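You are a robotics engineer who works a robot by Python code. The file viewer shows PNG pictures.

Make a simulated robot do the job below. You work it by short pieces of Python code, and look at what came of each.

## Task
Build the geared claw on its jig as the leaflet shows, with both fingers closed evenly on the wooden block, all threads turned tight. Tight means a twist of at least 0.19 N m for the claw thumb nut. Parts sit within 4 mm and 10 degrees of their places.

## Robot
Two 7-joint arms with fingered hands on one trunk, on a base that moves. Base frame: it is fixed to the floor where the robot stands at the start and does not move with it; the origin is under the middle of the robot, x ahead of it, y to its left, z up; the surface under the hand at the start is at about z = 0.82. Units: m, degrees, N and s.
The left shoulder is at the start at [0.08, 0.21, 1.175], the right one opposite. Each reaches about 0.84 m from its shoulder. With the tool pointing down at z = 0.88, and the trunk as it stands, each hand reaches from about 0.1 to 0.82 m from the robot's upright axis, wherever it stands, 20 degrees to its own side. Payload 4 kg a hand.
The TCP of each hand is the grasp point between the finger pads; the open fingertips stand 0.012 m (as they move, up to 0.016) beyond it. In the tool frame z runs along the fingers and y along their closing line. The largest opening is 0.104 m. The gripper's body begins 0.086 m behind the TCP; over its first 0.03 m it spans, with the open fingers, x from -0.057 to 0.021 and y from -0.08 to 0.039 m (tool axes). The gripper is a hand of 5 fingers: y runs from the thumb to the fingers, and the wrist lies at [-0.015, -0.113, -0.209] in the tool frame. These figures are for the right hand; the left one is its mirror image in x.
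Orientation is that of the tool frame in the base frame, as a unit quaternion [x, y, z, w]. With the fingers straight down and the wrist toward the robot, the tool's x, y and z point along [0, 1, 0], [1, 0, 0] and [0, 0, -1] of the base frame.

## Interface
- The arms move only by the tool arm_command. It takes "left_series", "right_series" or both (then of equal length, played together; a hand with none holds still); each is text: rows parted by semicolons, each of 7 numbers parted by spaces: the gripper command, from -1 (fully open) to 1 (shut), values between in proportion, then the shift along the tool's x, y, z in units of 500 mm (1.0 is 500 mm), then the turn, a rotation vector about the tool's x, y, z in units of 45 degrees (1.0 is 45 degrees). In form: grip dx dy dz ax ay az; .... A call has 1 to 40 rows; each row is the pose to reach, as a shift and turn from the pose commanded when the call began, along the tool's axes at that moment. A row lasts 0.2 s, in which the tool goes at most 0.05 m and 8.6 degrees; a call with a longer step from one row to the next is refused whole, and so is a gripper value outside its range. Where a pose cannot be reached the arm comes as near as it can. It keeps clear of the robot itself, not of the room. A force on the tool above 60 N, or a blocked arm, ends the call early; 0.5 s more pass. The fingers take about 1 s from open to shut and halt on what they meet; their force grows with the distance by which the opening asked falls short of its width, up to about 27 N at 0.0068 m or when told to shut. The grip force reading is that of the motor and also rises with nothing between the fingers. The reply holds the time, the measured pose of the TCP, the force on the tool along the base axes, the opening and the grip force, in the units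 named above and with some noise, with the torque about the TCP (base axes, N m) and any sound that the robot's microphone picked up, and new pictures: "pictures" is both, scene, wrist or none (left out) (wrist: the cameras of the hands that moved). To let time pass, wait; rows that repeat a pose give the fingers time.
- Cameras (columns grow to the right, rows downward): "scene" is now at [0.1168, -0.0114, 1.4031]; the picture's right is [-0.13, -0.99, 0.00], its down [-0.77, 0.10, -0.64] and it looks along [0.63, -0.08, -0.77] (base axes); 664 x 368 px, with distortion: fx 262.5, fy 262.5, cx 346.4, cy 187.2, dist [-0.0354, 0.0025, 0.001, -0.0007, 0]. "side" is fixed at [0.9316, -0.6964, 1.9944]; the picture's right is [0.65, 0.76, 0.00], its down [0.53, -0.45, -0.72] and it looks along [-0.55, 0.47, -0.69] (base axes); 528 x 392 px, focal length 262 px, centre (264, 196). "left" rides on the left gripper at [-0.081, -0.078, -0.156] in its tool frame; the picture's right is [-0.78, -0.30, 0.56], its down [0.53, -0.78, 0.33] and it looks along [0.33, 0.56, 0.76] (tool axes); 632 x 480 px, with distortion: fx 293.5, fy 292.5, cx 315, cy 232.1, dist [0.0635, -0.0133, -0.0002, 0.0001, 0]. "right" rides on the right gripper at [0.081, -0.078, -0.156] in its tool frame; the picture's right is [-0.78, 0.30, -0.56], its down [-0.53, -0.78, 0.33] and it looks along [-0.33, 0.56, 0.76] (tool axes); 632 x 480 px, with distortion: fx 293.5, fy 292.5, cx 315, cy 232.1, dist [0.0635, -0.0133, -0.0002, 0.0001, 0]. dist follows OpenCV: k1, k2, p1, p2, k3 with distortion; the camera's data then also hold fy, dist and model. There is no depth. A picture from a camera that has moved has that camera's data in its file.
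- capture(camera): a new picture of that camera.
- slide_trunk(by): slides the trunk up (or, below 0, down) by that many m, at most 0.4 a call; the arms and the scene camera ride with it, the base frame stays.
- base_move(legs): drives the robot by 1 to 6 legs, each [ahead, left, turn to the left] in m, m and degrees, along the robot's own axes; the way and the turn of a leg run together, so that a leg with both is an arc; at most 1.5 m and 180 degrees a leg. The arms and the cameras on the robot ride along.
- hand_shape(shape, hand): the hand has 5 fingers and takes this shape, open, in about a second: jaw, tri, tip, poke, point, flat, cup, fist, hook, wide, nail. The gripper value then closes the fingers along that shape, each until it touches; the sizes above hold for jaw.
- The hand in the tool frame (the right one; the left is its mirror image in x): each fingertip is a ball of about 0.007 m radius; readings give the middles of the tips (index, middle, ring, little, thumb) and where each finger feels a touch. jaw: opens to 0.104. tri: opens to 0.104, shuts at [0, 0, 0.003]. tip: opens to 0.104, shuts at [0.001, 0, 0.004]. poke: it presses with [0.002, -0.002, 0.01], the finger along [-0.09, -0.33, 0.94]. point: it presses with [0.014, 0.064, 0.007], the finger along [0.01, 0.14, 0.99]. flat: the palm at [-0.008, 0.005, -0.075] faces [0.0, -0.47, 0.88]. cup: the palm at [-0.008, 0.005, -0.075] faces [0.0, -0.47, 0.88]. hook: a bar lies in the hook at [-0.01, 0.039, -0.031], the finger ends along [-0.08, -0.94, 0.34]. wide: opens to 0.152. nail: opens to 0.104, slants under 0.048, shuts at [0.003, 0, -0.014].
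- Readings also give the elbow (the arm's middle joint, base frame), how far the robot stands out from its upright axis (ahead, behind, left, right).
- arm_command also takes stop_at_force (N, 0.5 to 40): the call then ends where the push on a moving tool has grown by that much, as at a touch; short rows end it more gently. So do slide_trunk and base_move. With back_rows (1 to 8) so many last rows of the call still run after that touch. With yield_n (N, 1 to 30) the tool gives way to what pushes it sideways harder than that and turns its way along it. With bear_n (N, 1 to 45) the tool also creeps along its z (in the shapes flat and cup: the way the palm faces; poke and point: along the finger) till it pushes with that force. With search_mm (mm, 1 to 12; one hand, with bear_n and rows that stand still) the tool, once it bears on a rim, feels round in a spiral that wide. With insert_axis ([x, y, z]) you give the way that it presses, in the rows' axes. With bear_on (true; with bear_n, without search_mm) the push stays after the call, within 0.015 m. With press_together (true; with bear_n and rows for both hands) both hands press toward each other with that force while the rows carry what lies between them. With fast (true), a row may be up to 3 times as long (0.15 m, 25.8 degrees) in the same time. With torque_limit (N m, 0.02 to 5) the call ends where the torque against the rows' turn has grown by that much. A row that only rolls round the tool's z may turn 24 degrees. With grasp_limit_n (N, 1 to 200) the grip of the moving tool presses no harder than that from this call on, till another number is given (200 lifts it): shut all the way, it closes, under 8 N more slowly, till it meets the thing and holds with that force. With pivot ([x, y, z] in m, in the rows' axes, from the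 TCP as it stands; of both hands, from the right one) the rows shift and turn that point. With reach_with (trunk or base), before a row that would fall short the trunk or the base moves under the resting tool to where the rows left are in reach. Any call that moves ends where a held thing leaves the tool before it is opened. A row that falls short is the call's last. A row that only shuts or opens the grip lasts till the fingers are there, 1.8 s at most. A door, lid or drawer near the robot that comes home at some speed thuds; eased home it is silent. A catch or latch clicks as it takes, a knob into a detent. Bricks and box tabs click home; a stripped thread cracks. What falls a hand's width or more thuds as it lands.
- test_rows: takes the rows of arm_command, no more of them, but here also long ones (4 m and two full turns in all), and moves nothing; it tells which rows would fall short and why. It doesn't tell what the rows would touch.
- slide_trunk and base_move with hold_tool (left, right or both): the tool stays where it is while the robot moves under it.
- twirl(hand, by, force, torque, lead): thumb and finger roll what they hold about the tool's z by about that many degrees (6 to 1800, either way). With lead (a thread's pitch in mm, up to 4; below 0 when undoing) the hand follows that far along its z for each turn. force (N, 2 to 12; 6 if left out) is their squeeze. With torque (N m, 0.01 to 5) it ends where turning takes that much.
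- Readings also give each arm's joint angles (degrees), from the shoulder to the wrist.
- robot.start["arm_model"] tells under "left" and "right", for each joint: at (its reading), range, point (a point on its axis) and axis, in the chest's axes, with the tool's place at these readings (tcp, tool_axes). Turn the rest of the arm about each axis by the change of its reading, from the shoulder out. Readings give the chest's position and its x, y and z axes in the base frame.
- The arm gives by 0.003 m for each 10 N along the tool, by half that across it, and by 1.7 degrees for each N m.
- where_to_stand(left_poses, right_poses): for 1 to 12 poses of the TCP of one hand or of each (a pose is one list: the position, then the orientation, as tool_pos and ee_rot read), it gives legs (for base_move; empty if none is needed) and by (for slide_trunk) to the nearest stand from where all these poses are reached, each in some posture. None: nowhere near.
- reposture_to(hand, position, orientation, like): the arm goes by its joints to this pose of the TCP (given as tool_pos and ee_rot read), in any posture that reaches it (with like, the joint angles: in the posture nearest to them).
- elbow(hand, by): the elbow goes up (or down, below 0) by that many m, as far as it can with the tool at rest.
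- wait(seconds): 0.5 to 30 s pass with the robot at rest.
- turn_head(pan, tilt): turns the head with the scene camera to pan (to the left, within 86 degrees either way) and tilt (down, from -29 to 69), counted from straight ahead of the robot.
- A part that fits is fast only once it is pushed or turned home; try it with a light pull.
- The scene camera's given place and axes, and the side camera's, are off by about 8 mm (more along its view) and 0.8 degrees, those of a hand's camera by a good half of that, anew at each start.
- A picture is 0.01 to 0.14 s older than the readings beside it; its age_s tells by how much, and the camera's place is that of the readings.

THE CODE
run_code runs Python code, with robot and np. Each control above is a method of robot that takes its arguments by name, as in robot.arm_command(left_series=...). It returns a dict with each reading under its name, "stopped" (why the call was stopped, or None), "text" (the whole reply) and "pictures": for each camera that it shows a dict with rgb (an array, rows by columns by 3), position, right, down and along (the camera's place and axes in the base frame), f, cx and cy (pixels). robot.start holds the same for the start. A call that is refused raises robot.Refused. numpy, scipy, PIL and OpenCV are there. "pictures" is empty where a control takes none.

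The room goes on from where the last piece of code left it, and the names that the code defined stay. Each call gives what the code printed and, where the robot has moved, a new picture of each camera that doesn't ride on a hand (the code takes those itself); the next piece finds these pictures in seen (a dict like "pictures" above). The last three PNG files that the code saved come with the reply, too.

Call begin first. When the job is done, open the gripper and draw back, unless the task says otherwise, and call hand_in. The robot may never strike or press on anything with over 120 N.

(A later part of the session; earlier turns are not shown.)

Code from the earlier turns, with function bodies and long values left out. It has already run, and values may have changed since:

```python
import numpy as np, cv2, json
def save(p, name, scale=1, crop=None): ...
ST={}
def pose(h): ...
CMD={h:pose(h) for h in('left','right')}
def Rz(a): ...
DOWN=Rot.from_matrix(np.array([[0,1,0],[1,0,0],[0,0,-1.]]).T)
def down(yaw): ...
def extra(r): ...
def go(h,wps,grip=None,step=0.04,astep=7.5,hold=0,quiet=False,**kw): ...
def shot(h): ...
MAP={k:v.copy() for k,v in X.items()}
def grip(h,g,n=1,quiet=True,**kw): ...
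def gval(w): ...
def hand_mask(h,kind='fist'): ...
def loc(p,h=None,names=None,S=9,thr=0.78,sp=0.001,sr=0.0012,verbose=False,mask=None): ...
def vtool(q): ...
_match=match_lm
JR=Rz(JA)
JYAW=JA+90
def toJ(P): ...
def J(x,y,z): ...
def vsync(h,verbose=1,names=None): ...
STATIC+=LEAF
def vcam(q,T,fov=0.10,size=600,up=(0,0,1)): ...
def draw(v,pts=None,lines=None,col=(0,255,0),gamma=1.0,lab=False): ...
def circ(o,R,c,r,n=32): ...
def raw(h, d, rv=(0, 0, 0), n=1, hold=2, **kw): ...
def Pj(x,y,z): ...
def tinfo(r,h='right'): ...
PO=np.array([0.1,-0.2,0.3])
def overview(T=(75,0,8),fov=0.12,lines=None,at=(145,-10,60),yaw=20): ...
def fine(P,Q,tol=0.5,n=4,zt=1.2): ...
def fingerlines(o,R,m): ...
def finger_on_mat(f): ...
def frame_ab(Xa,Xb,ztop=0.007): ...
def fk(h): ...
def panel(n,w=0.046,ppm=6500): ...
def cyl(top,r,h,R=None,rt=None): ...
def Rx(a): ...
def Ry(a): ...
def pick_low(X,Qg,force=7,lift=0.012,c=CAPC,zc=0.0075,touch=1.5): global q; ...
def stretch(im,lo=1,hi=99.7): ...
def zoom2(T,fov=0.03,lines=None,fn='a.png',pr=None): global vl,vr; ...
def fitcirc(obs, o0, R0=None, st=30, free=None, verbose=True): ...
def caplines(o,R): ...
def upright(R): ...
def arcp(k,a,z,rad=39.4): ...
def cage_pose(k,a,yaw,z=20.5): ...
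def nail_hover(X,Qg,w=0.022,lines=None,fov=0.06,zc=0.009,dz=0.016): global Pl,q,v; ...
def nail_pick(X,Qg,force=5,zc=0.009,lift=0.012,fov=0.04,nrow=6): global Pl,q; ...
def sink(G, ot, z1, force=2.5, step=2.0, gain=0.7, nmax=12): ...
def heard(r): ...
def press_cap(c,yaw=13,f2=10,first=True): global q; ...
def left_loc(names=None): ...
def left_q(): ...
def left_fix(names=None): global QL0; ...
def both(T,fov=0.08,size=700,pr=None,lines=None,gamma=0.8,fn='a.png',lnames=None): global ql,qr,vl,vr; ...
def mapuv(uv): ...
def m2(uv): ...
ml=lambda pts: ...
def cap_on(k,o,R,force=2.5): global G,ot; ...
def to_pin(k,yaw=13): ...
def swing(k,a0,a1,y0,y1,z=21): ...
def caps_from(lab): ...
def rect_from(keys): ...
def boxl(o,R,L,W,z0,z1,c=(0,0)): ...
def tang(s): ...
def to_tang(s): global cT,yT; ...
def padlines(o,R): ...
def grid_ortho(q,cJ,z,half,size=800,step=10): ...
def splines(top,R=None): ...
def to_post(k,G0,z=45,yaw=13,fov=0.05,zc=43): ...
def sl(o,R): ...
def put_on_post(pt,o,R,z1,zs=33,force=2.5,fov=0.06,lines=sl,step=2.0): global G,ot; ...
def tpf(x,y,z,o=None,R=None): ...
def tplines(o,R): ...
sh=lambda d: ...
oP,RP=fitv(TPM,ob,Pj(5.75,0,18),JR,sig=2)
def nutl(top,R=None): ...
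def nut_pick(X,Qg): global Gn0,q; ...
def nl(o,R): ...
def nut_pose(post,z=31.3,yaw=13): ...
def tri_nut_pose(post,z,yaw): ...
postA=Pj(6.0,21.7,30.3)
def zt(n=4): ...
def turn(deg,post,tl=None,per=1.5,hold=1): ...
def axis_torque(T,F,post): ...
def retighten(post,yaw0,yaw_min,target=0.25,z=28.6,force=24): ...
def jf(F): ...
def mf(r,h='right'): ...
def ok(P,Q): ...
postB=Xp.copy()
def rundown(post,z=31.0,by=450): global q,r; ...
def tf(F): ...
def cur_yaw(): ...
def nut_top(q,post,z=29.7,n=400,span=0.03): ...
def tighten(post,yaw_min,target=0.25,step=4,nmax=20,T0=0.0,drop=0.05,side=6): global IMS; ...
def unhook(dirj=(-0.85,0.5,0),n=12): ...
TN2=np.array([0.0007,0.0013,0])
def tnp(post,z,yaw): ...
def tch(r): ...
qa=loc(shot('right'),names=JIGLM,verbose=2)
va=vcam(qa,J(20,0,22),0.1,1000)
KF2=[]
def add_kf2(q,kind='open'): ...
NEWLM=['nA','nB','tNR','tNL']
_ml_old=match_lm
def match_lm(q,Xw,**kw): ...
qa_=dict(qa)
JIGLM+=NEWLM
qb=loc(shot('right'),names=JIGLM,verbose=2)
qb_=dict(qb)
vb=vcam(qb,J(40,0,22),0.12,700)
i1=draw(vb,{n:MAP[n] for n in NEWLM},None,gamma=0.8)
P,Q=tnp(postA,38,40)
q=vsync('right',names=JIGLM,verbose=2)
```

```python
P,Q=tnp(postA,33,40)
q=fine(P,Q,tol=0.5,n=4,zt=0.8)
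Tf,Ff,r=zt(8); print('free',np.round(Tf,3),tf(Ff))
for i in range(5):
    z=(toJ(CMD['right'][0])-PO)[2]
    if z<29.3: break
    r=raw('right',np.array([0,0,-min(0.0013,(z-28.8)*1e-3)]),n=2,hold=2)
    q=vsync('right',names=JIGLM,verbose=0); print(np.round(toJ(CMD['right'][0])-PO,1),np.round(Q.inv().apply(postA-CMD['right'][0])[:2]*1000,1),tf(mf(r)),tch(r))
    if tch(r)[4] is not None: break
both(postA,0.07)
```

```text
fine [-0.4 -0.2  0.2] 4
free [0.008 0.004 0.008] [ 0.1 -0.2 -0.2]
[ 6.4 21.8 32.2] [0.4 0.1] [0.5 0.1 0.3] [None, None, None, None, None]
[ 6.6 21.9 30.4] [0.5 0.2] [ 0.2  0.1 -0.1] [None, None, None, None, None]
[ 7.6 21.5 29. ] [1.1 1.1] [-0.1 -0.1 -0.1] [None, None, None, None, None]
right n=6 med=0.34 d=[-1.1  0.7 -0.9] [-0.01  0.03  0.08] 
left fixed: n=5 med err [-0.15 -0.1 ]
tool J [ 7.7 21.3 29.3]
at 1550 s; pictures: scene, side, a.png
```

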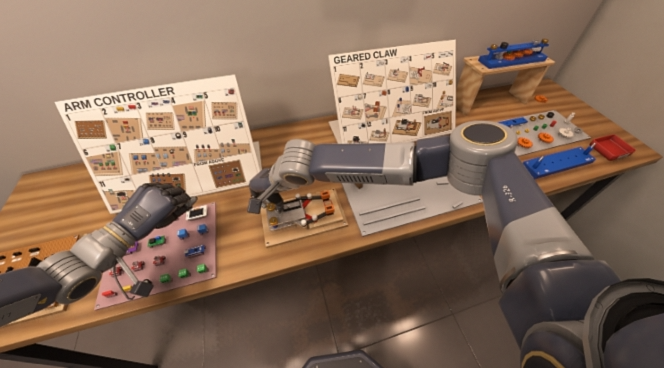

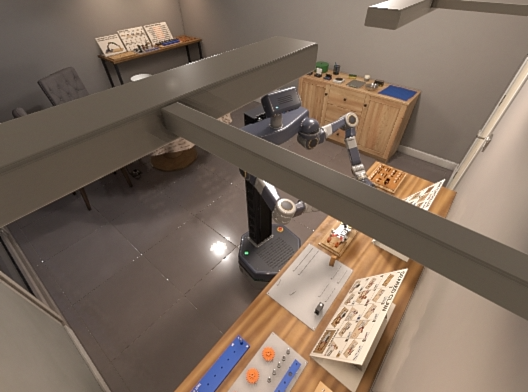

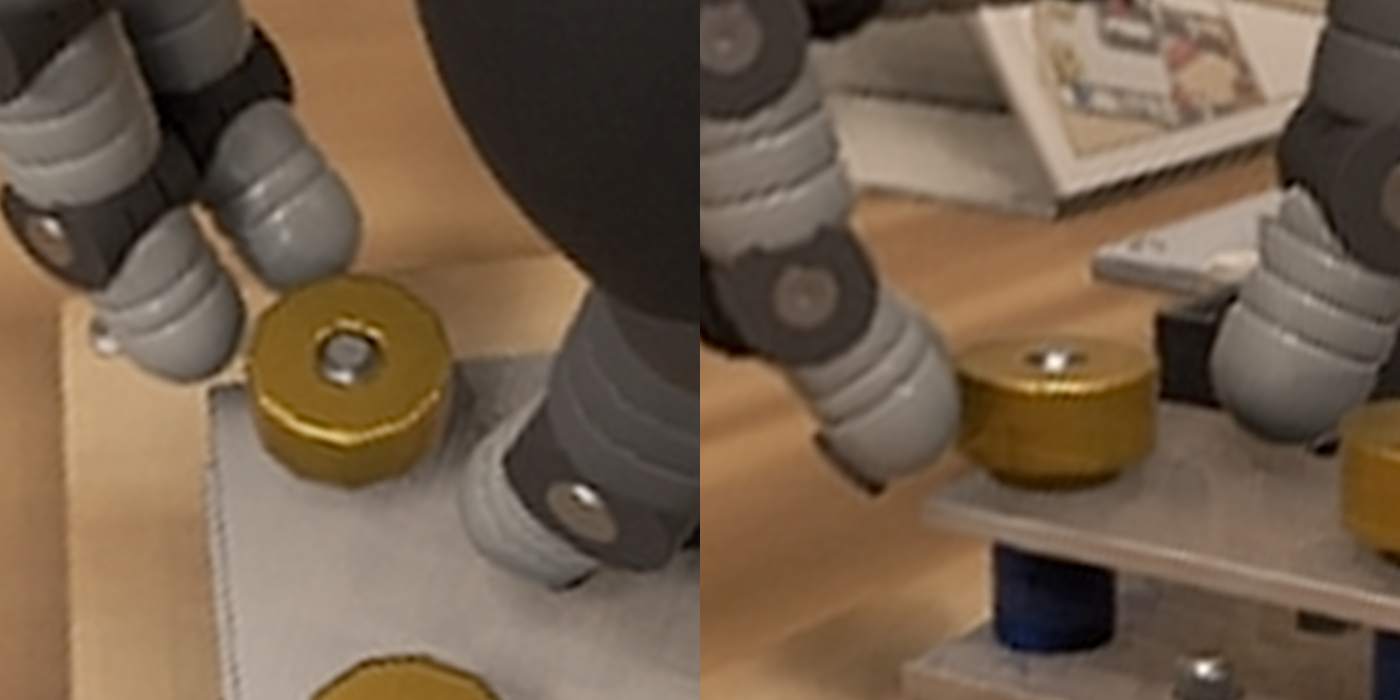

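```python
r=raw('right',np.array([0,0,-0.0006]),n=2,hold=2); q=vsync('right',names=JIGLM,verbose=0); print(np.round(toJ(CMD['right'][0])-PO,1),tf(mf(r)),tch(r))
r=grip('right',1,5,grasp_limit_n=20); print(tinfo(r))
def tighten2(post,z,yaw_min,target=0.225,step=4,nmax=20,T0=0.0,drop=0.05,side=8,tn=TN2):
    global IMS,LOG
    best=-1; IMS=[]
    for i in range(nmax+1):
        T,F,r=zt(5); q=loc(shot('right'),names=JIGLM); Pv,Qv=vtool(q); CMD['right']=(Pv,Qv)
        d=Pv-post; tz=T[2]+d[0]*F[1]-d[1]*F[0]-T0; f=tf(F); c=Qv.inv().apply(post-Pv)*1000
        yaw=(Qv*DOWN.inv()).as_euler('ZYX',degrees=True)[0]-JYAW
        t=tch(r); IMS.append(nut_top(q,post))
        print('yaw %.1f Tz %.3f (raw %.3f)'%(yaw,tz,T[2]),f,'c',np.round(c[:2],1),'z %.1f'%(toJ(Pv)-PO)[2],'gf %.1f'%r['right_grasp_force'],[t[k] for k in(0,1,4)],q['info'][:4])
        if tz<best-drop: print('drop'); break
        best=max(best,tz)
        if tz>target: print('target'); break
        if np.hypot(f[0],f[1])>side or t[4] is None or abs(t[4][0])>3.5: print('abort: side'); break
        if yaw<yaw_min+step or i==nmax: print('range end'); break
        st=step if tz<target-0.04 else step*0.6
        Qn=Rz(-st)*Qv; Pn=post-Qn.apply(tn); Pr=post+Rz(-st).apply(Pv-post)
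        e=(Pn-Pr); e[2]=0; e[1:2]=e[1:2]; ex_=Qn.inv().apply(e); ex_[1]=np.clip(f[1]*0.0002,-0.0004,0.0004); ex_[0]=np.clip(ex_[0]*0.6,-0.0006,0.0006); ex_[2]=0
        dd=Pr-Pv+Qn.apply(ex_); dd[2]=0
        r=raw('right',dd,(0,0,-st),n=3,hold=1)
        ex=[e for e in extra(r) if 'joints' not in e]
        if ex: print(ex); break
    ims=IMS[-8:]; ims+=[np.zeros_like(ims[0])]*((-len(ims))%4)
    save(np.vstack([np.hstack(ims[i:i+4]) for i in range(0,len(ims),4)]),'b.png')
    return best
b=tighten2(postA,28.6,0,0.20,nmax=7,T0=Tf[2])
both(postA,0.09)
```

```text
[ 6.4 21.8 29.2] [ 0.3  0.1 -0.4] [None, None, None, None, None]
open 12.1 gf 14.0 tips [[8.8, 14.9, 4.0], [-8.8, 13.0, 3.7], [0.5, -12.9, 2.8]] touch ['right_touch: [[0.0064, 0.01, 0.0045], [-0.005, 0.0094, 0.0032], -, -, [0.0, -0.0074, 0.003]]']
yaw 40.1 Tz -0.019 (raw -0.012) [ 0.5  0.9 -0. ] c [0.8 0. ] z 28.7 gf 14.4 [[6.2, 10.0, 4.3], [-4.5, 9.6, 3.6], [-0.5, -8.5, 2.6]] n=6 
yaw 36.3 Tz -0.018 (raw -0.012) [1.8 2.2 0.3] c [0.8 0.1] z 28.2 gf 19.7 [[5.6, 9.9, 4.2], [-5.5, 9.8, 4.0], [-1.2, -7.8, 2.5]] n=5 
yaw 32.3 Tz 0.021 (raw 0.028) [ 1.   0.2 -0.3] c [ 0.8 -0.5] z 27.5 gf 13.9 [[6.6, 10.0, 3.8], [-5.8, 10.7, 4.1], [-1.3, -7.3, 1.8]] n=5 
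yaw 28.4 Tz 0.070 (raw 0.078) [ 0.7 -0.8  0.3] c [ 0.2 -0.1] z 28.5 gf 19.9 [[6.0, 8.8, 3.0], [-6.6, 8.5, 3.9], [-1.3, -7.7, 1.7]] n=7 
yaw 24.5 Tz 0.144 (raw 0.152) [1.9 2.2 0.3] c [0.  0.2] z 29.2 gf 19.8 [[6.8, 10.4, 2.6], [-7.0, 9.0, 4.8], [-1.2, -7.2, 1.8]] n=5 
yaw 20.5 Tz 0.208 (raw 0.216) [4.1 1.9 0.2] c [-0.9 -0.3] z 28.9 gf 19.3 [[5.0, 10.1, 4.0], [-7.3, 9.0, 4.3], [0.0, -8.0, 1.8]] n=4 
target
right n=4 med=0.29 d=[ 0.3  0.8 -0.6] [0.01 0.   0.04] 
left fixed: n=4 med err [ 0.19 -0.42]
tool J [ 5.1 21.4 29.2]
at 1568 s; pictures: scene, side, b.png, a.png
```

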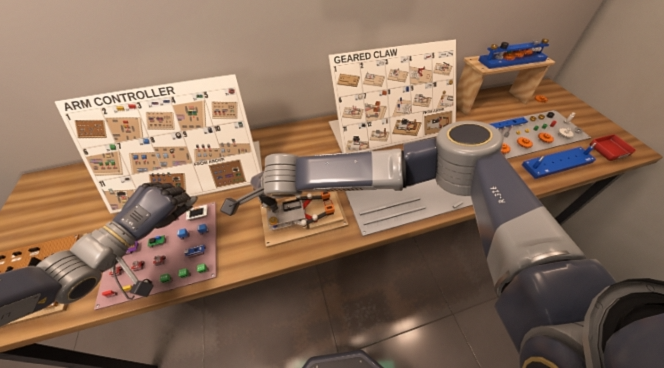

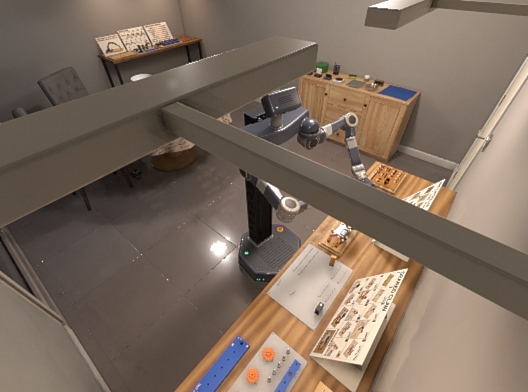

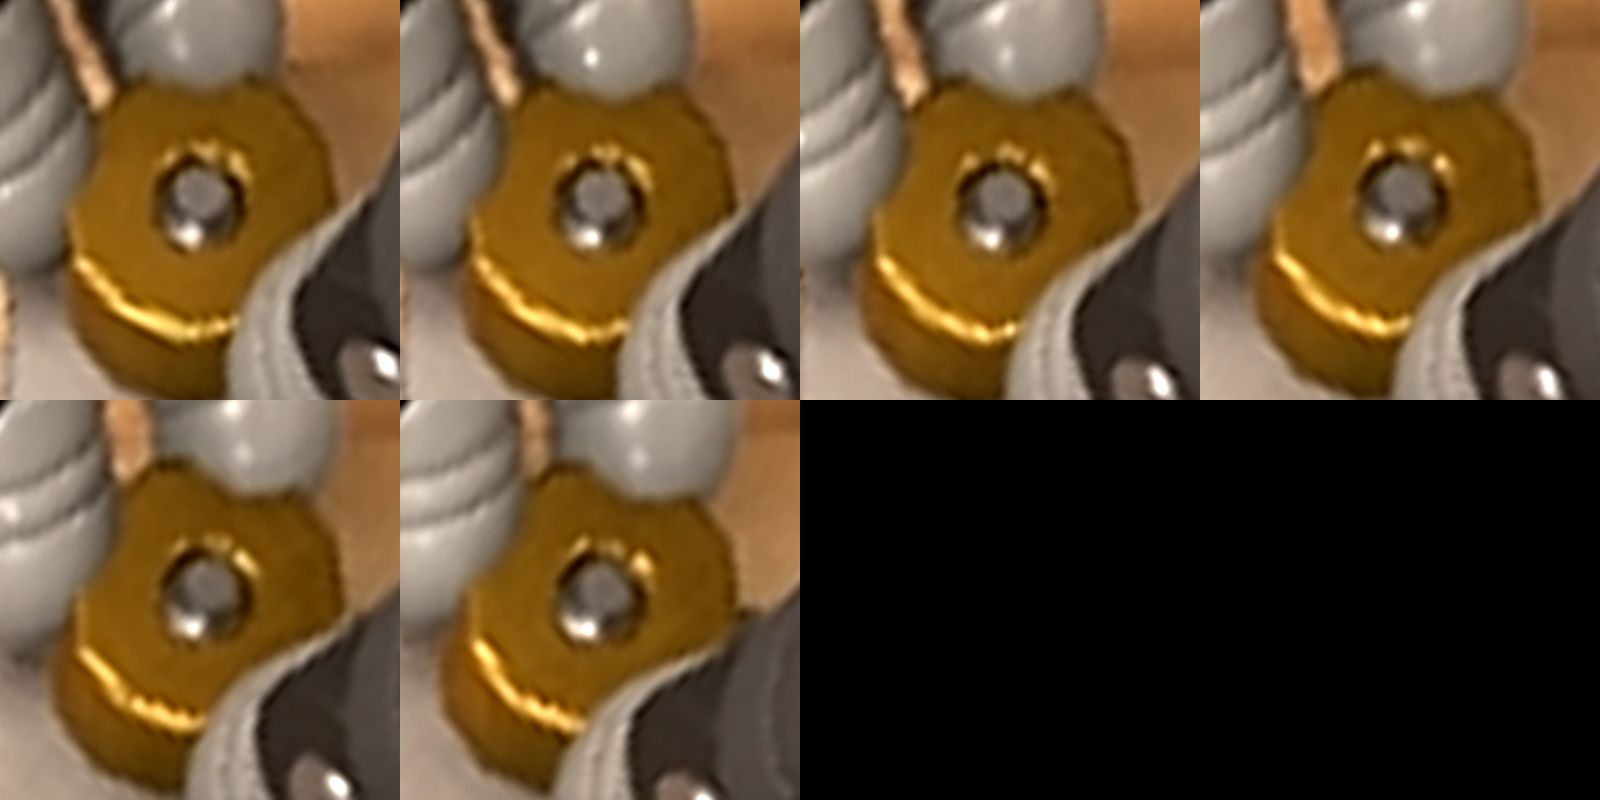

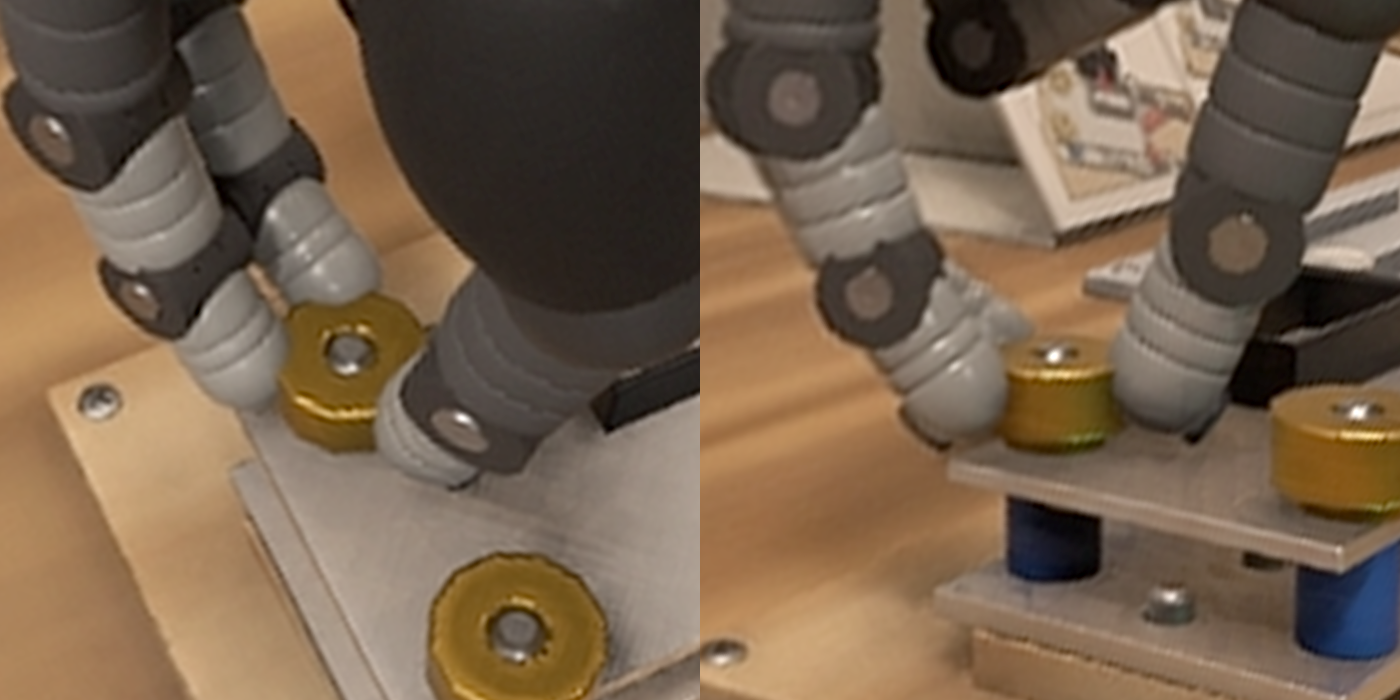

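```python
Qv=CMD['right'][1]
r=raw('right',Qv.apply([-0.0008,0.0003,0]),n=2,hold=1)
b=tighten2(postA,28.6,5,0.24,step=3,nmax=4,T0=Tf[2],side=8)
both(postA,0.09)
```

```text
yaw 20.6 Tz 0.204 (raw 0.210) [ 4.8  0.5 -0.3] c [-0.9 -0.5] z 28.8 gf 19.9 [[4.9, 10.3, 3.9], [-7.1, 8.8, 3.6], [0.2, -7.9, 2.2]] n=4 
yaw 19.0 Tz 0.178 (raw 0.184) [ 4.6  2.1 -0.6] c [ 0.1 -0.3] z 29.1 gf 19.7 [[5.7, 9.9, 2.9], [-4.7, 9.7, 3.9], [-0.1, -8.6, 1.1]] n=4 
yaw 15.8 Tz 0.236 (raw 0.244) [5.8 1.8 0.1] c [-0.2  0. ] z 29.3 gf 19.7 [[5.1, 9.6, 3.0], [-7.3, 9.2, 4.5], [0.7, -7.9, 1.7]] n=4 
yaw 14.2 Tz 0.222 (raw 0.226) [ 6.9 -0.5 -0. ] c [-0.  -0.5] z 29.2 gf 20.0 [[4.9, 10.5, 2.9], [-6.7, 9.2, 3.7], [-0.3, -8.6, 2.2]] n=4 
yaw 12.4 Tz 0.243 (raw 0.248) [ 6.5 -0.3 -0.3] c [-0.  -0.4] z 29.1 gf 19.9 [[4.8, 10.9, 2.9], [-7.4, 9.7, 4.2], [-0.2, -7.6, 1.9]] n=5 
target
right n=5 med=0.25 d=[ 0.3  0.6 -0.6] [0.   0.   0.05] 
left fixed: n=5 med err [ 0.17 -0.18]
tool J [ 6.  21.9 29.4]
at 1581 s; pictures: scene, side, b.png, a.png
```

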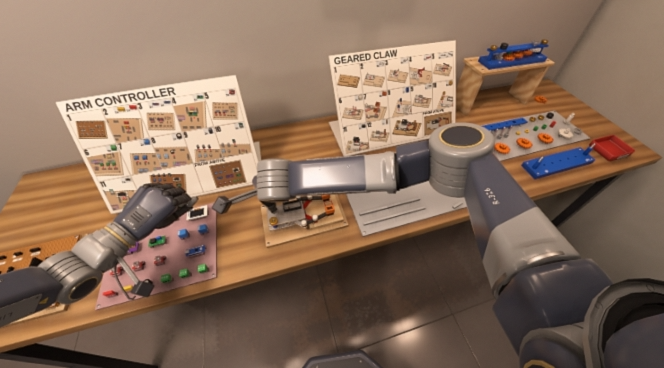

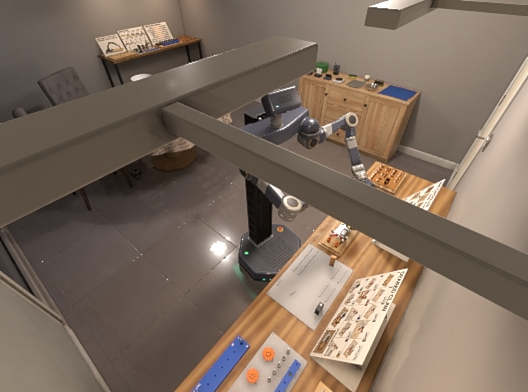

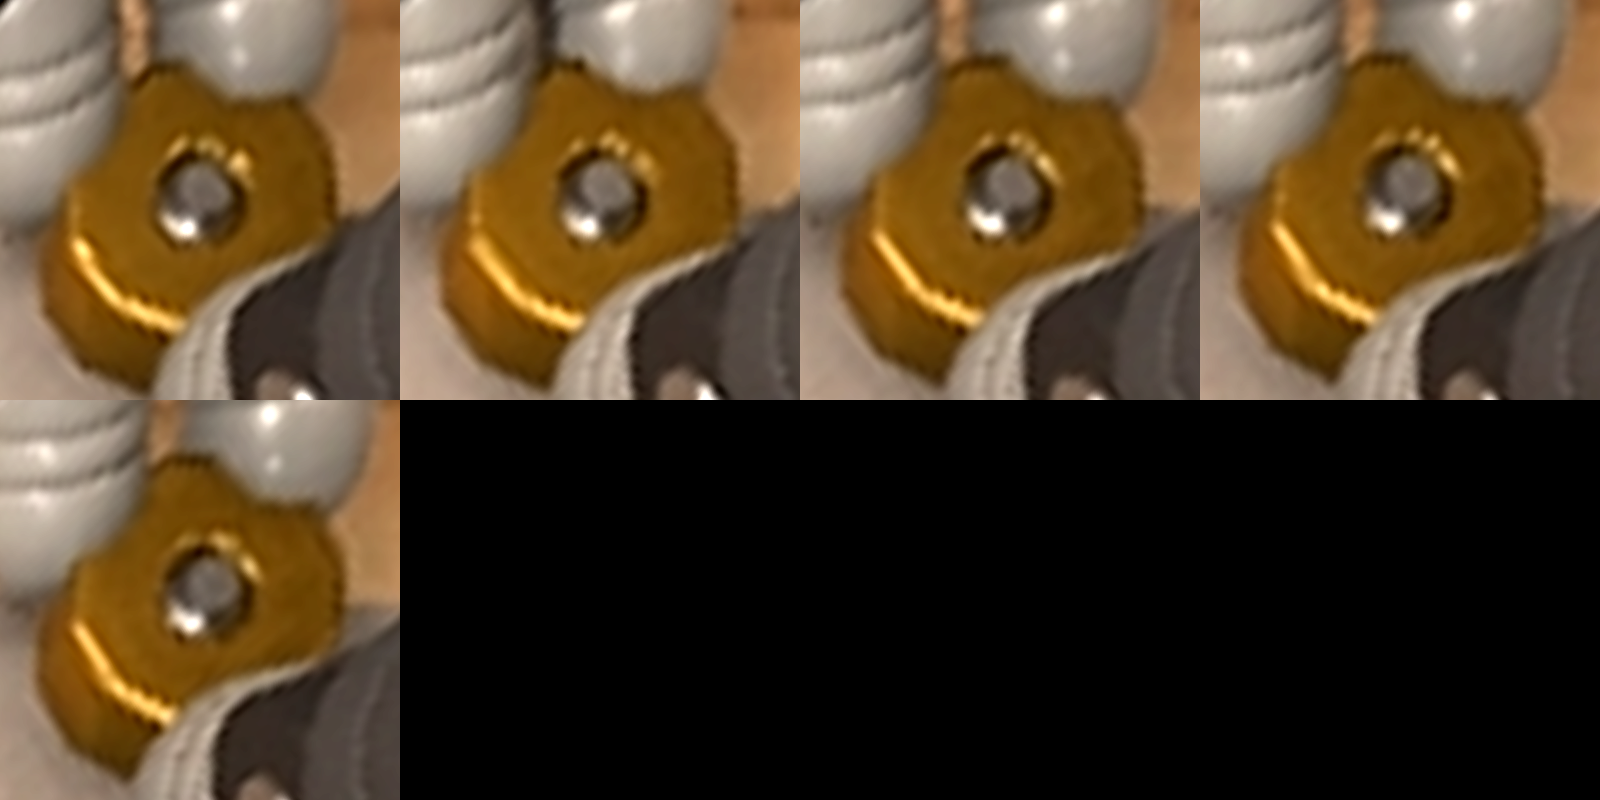

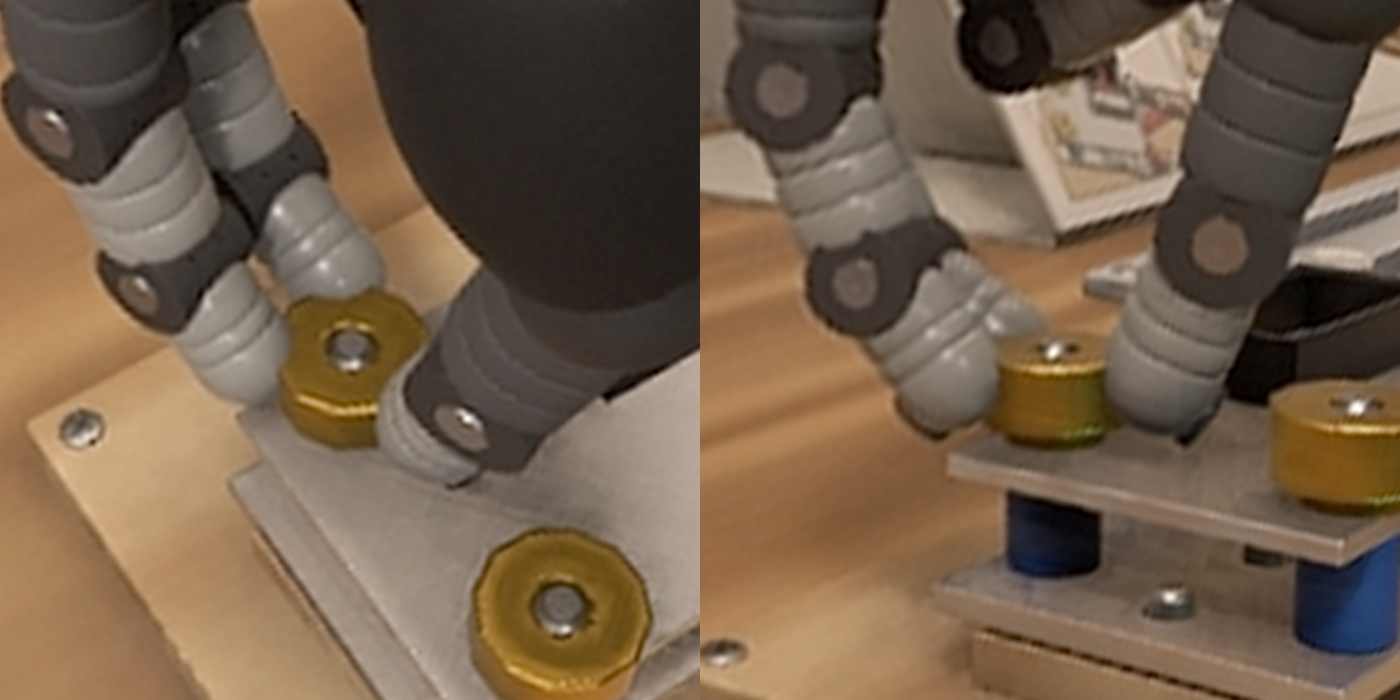

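```python
def let_go(post):
    Pv,Qv=CMD['right']; Pr=post+Rz(4).apply(Pv-post); dd=Pr-Pv+Qv.apply([0.0005,0,0]); dd[2]=0
    r=raw('right',dd,(0,0,4),n=3,hold=1); T,F,r=zt(2); print('eased',np.round(T[2],3),tf(F))
    r=grip('right',gval(0.026),3); print(tinfo(r))
    CMD['right']=pose('right')
    r=raw('right',np.array([0,0,0.004]),n=3,hold=0); r=raw('right',np.array([0,0,0.021]),n=4,hold=1); CMD['right']=pose('right')
let_go(postA)
P,Q=tnp(postB,52,35)
go('right',[(P,Q)],hold=2,quiet=True,step=0.015,astep=5)
q=vsync('right',names=JIGLM,verbose=2)
P,Q=tnp(postB,34,35)
go('right',[(P,Q)],hold=2,quiet=True,step=0.004,astep=5)
P,Q=tnp(postB,32,35)
q=fine(P,Q,tol=0.5,n=4,zt=0.8); print(q['info'])
Tf,Ff,r=zt(8); print('free',np.round(Tf,3),tf(Ff))
for i in range(5):
    z=(toJ(CMD['right'][0])-PO)[2]
    if z<28.7: break
    r=raw('right',np.array([0,0,-min(0.0015,(z-28.2)*1e-3)]),n=2,hold=2)
    q=vsync('right',names=JIGLM,verbose=0); print(np.round(toJ(CMD['right'][0])-PO,1),np.round(Q.inv().apply(postB-CMD['right'][0])[:2]*1000,1),tf(mf(r)),tch(r))
    if any(t is not None for t in tch(r)): break
both(postB,0.07)
```

```text
eased 0.19 [5.4 0.4 0.3]
open 25.0 gf 0.0 tips [[8.7, 20.5, 4.7], [-8.7, 20.1, 3.6], [-0.5, -20.9, 2.7]] touch []
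right n=3 med=0.23 d=[ 0.5  0.2 -1.7] [-0.   -0.    0.04] {'jNL': 0.2, 'pl3': 0.3, 'jcNL': 0.1}
  fine [ 0.2  0.9 -0.9] 4
n=3 med=0.19 d=[ 0.   1.7 -0.4] [0.01 0.   0.02]
free [ 0.002 -0.003 -0.018] [ 0.1  0.  -0.1]
[  7.4 -22.5  29.9] [1.  0.8] [-0.2 -0.3  0.5] [None, None, None, None, None]
[  8.2 -23.1  27.9] [1.3 1.7] [-0.1  0.6  0.2] [None, None, None, None, None]
right n=3 med=0.22 d=[ 0.4  1.5 -1.4] [0.01 0.   0.04] 
left fixed: n=2 med err [-0.08 -0.11]
tool J [  8.3 -23.2  28.2]
at 1597 s; pictures: scene, side, a.png
```

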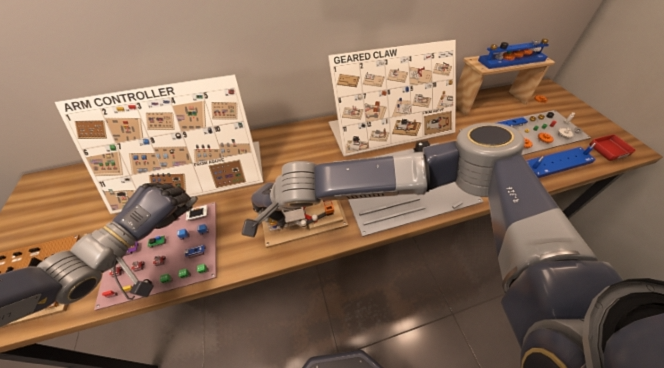

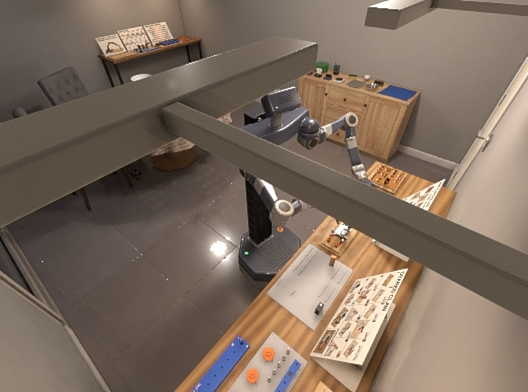

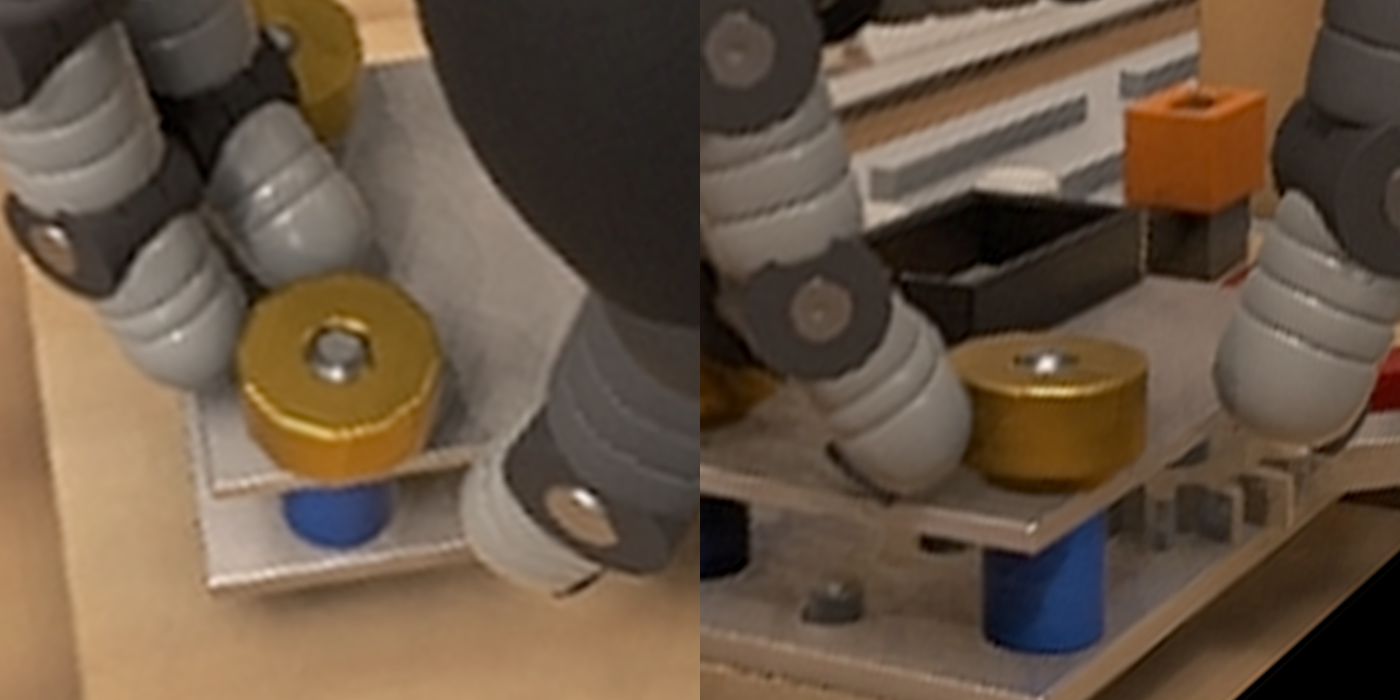

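```python
r=raw('right',JR.apply([-0.0007,0.0003,0.0]),n=2,hold=2)
r=grip('right',1,5,grasp_limit_n=20); print(tinfo(r))
b=tighten2(postB,28.2,3,0.20,step=4,nmax=7,T0=0.0,side=7.5)
both(postB,0.09)
```

```text
open 13.8 gf 16.9 tips [[9.5, 15.3, 3.5], [-8.7, 14.1, 2.6], [-0.5, -11.6, 1.8]] touch ['right_touch: [[0.0083, 0.011, 0.0041], [-0.0074, 0.0095, 0.0024], -, -, [0.0014, -0.0068, 0.0024]]']
yaw 35.0 Tz 0.054 (raw 0.052) [-0.8  1.3  0. ] c [1.2 0. ] z 28.3 gf 20.0 [[8.2, 11.0, 4.1], [-7.3, 10.1, 2.8], [1.3, -6.9, 1.7]] n=3 
yaw 31.2 Tz 0.078 (raw 0.080) [-2.1 -0.9  0. ] c [ 0.4 -0.5] z 28.5 gf 19.9 [[6.7, 10.8, 3.8], [-7.4, 10.0, 3.8], [0.4, -8.7, 3.7]] n=3 
yaw 27.3 Tz 0.105 (raw 0.106) [-1.8 -0.2 -0.1] c [ 1.1 -0.3] z 28.3 gf 19.8 [[6.5, 11.5, 3.7], [-6.2, 10.3, 3.0], [1.0, -7.7, 2.8]] n=3 
yaw 22.9 Tz -0.016 (raw -0.016) [ 0.8  0.9 -0.1] c [-0.1  0. ] z 28.3 gf 14.0 [[6.0, 9.6, 2.6], [-7.7, 10.7, 3.8], [1.7, -8.3, 3.4]] n=4 
drop
right n=4 med=0.28 d=[ 2.1  0.4 -1.5] [0.   0.   0.02] 
left fixed: n=3 med err [-0.16 -0.21]
tool J [  6.1 -22.7  28.6]
at 1610 s; pictures: scene, side, b.png, a.png
```

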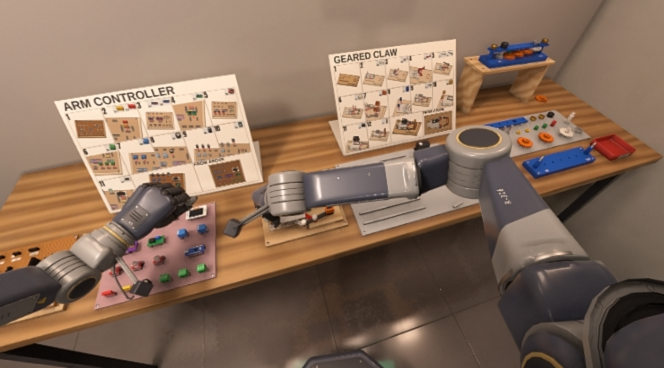

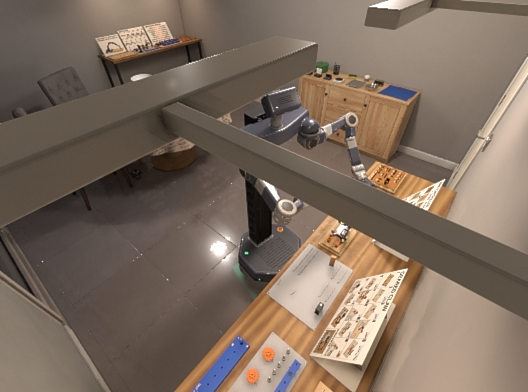

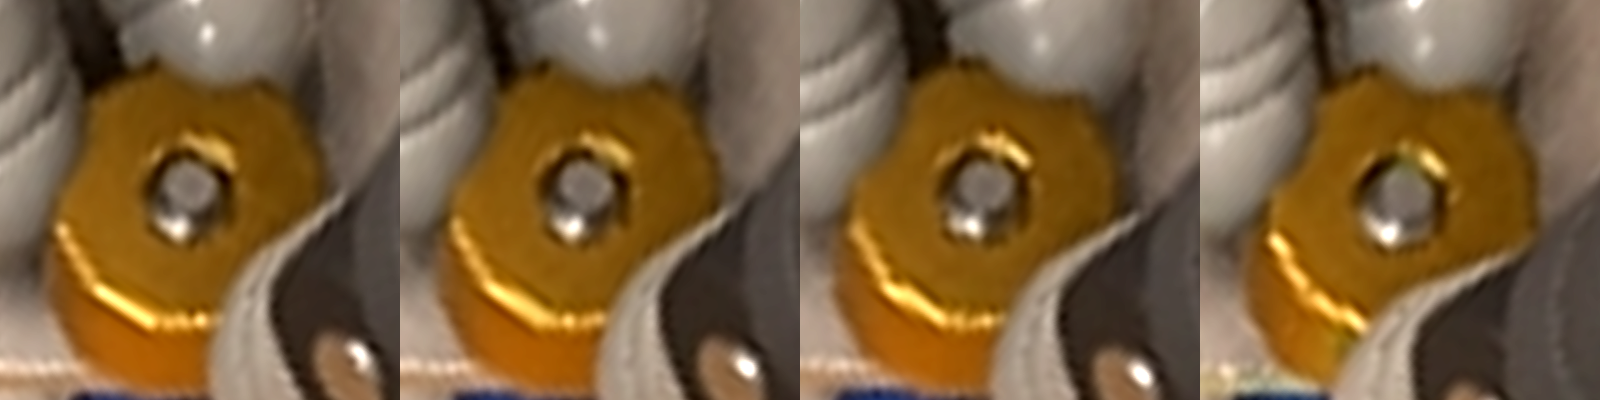

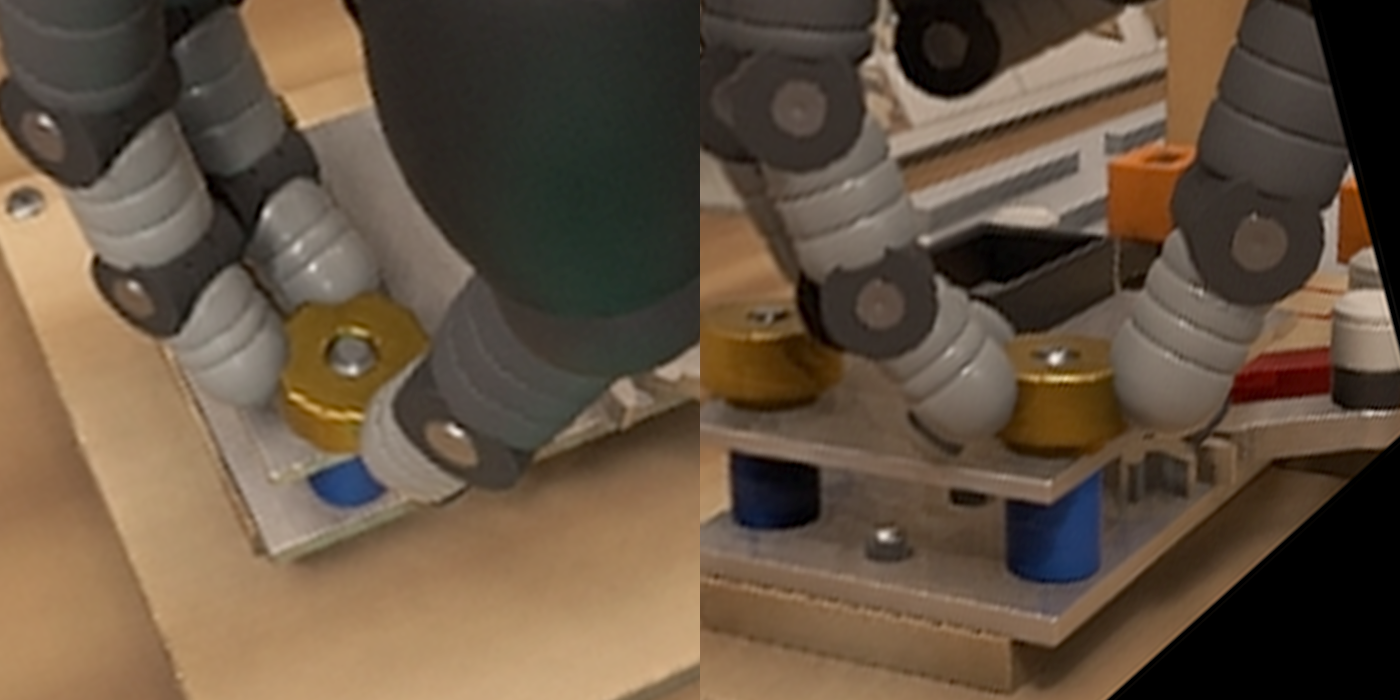

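```python
b=tighten2(postB,28.2,-6,0.232,step=4,nmax=8,T0=0.0,side=7.5,drop=0.07)
both(postB,0.09)
```

```text
yaw 22.8 Tz -0.082 (raw -0.082) [ 1.7 -0.3 -0.1] c [-0.   0.3] z 28.4 gf 20.1 [[7.2, 9.2, 3.2], [-7.3, 11.4, 4.2], [0.0, -6.8, 3.1]] n=4 
yaw 18.9 Tz -0.086 (raw -0.086) [ 3.7 -0.3 -0.3] c [-0.1  0. ] z 28.0 gf 20.1 [[7.3, 9.3, 2.9], [-6.4, 11.3, 3.4], [-1.5, -7.5, 3.8]] n=5 
yaw 14.7 Tz -0.080 (raw -0.078) [ 4.   0.6 -0.5] c [-0.1  0.5] z 28.1 gf 20.1 [[6.6, 9.2, 2.5], [-5.3, 12.0, 3.9], [-1.4, -7.5, 2.9]] n=6 
yaw 11.0 Tz -0.012 (raw -0.010) [ 5.   0.9 -0.3] c [0.4 0.5] z 28.2 gf 20.3 [[6.8, 10.0, 3.2], [-4.7, 12.4, 4.1], [-0.1, -7.0, 2.6]] n=6 
yaw 7.4 Tz 0.082 (raw 0.084) [5.4 0.1 0.2] c [0.5 0.3] z 28.2 gf 20.8 [[7.3, 9.2, 3.1], [-4.8, 11.6, 3.3], [-0.2, -6.8, 1.9]] n=8 
yaw 3.6 Tz 0.179 (raw 0.182) [ 5.5 -0.6 -0.1] c [-0.8  0.6] z 28.6 gf 19.8 [[5.1, 10.7, 2.6], [-8.2, 10.3, 3.6], [0.4, -6.6, 1.8]] n=9 
yaw -0.2 Tz 0.232 (raw 0.238) [ 8.7  0.  -0.3] c [-0.6  0.7] z 28.3 gf 19.8 [[5.2, 11.1, 3.7], [-6.8, 11.9, 2.9], [-1.2, -6.6, 2.3]] n=12
target
right n=12 med=0.37 d=[-0.2  0.7 -1.3] [ 0.02 -0.03  0.03] 
left fixed: n=3 med err [ 0.16 -0.78]
tool J [  5.5 -23.3  28.6]
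at 1627 s; pictures: scene, side, b.png, a.png
```

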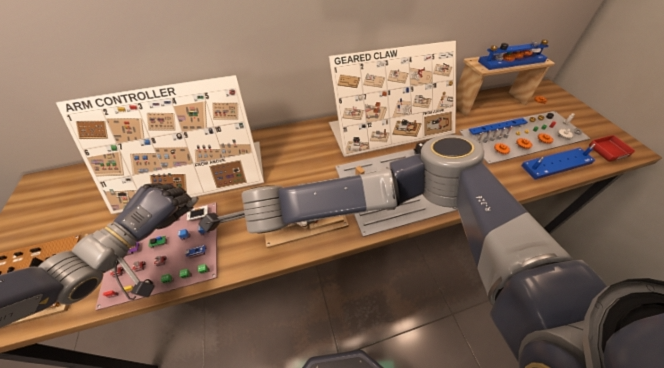

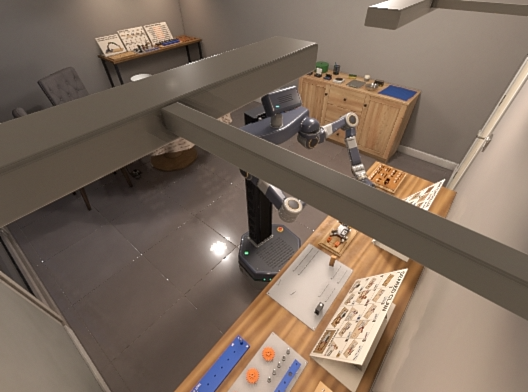

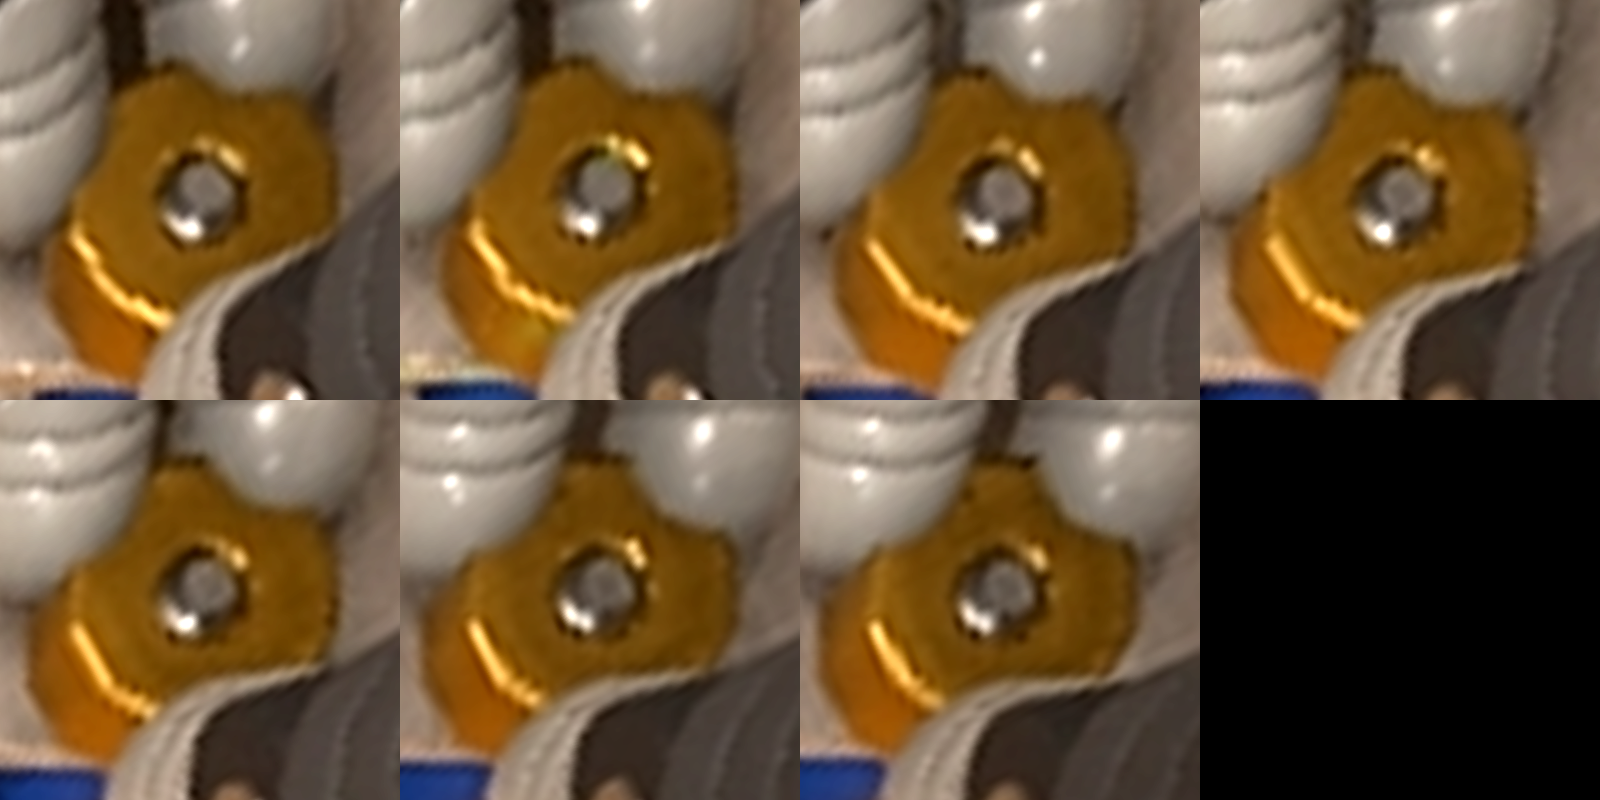

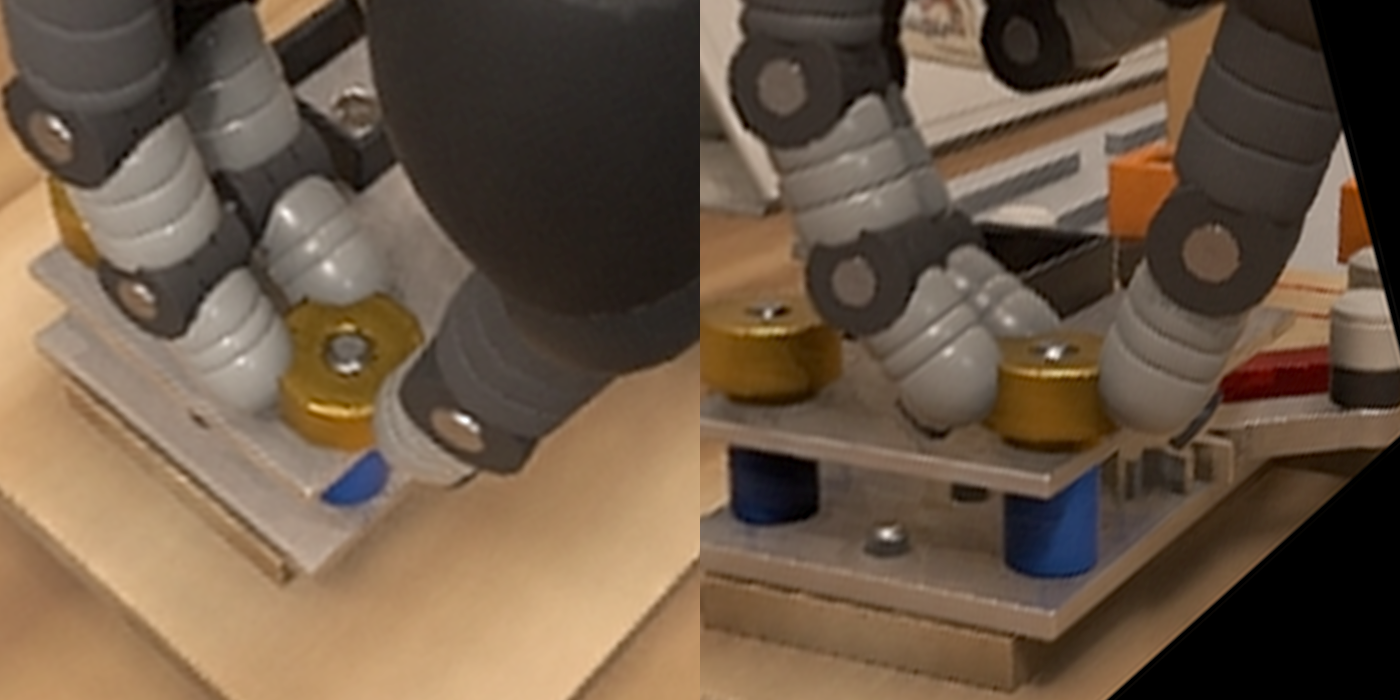

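```python
let_go(postB)
r=grip('right',gval(0.03),1,grasp_limit_n=200)
overview(T=(80,0,12),fov=0.2,lines=tplines(oP,RP),at=(145,-10,70),yaw=20)
ps=[panel(n) for n in (11,12,13,14)]
print([getattr(p,'shape',type(p)) for p in ps])
```

```text
eased 0.14 [4.4 1.8 0.3]
open 26.6 gf 0.0 tips [[9.5, 19.9, 4.1], [-8.6, 20.0, 4.9], [0.2, -20.9, 3.0]] touch []
right n=8 med=0.25 d=[-0.2  0.3 -0.1] [-0.02 -0.03 -0.02] 
left fixed: n=14 med err [-0.03 -0.31]
tool J [142.7 -12.1  70.9]
[(600, 600, 3), (600, 600, 3), (600, 600, 3), (600, 600, 3)]
at 1635 s; pictures: scene, side, a.png
```

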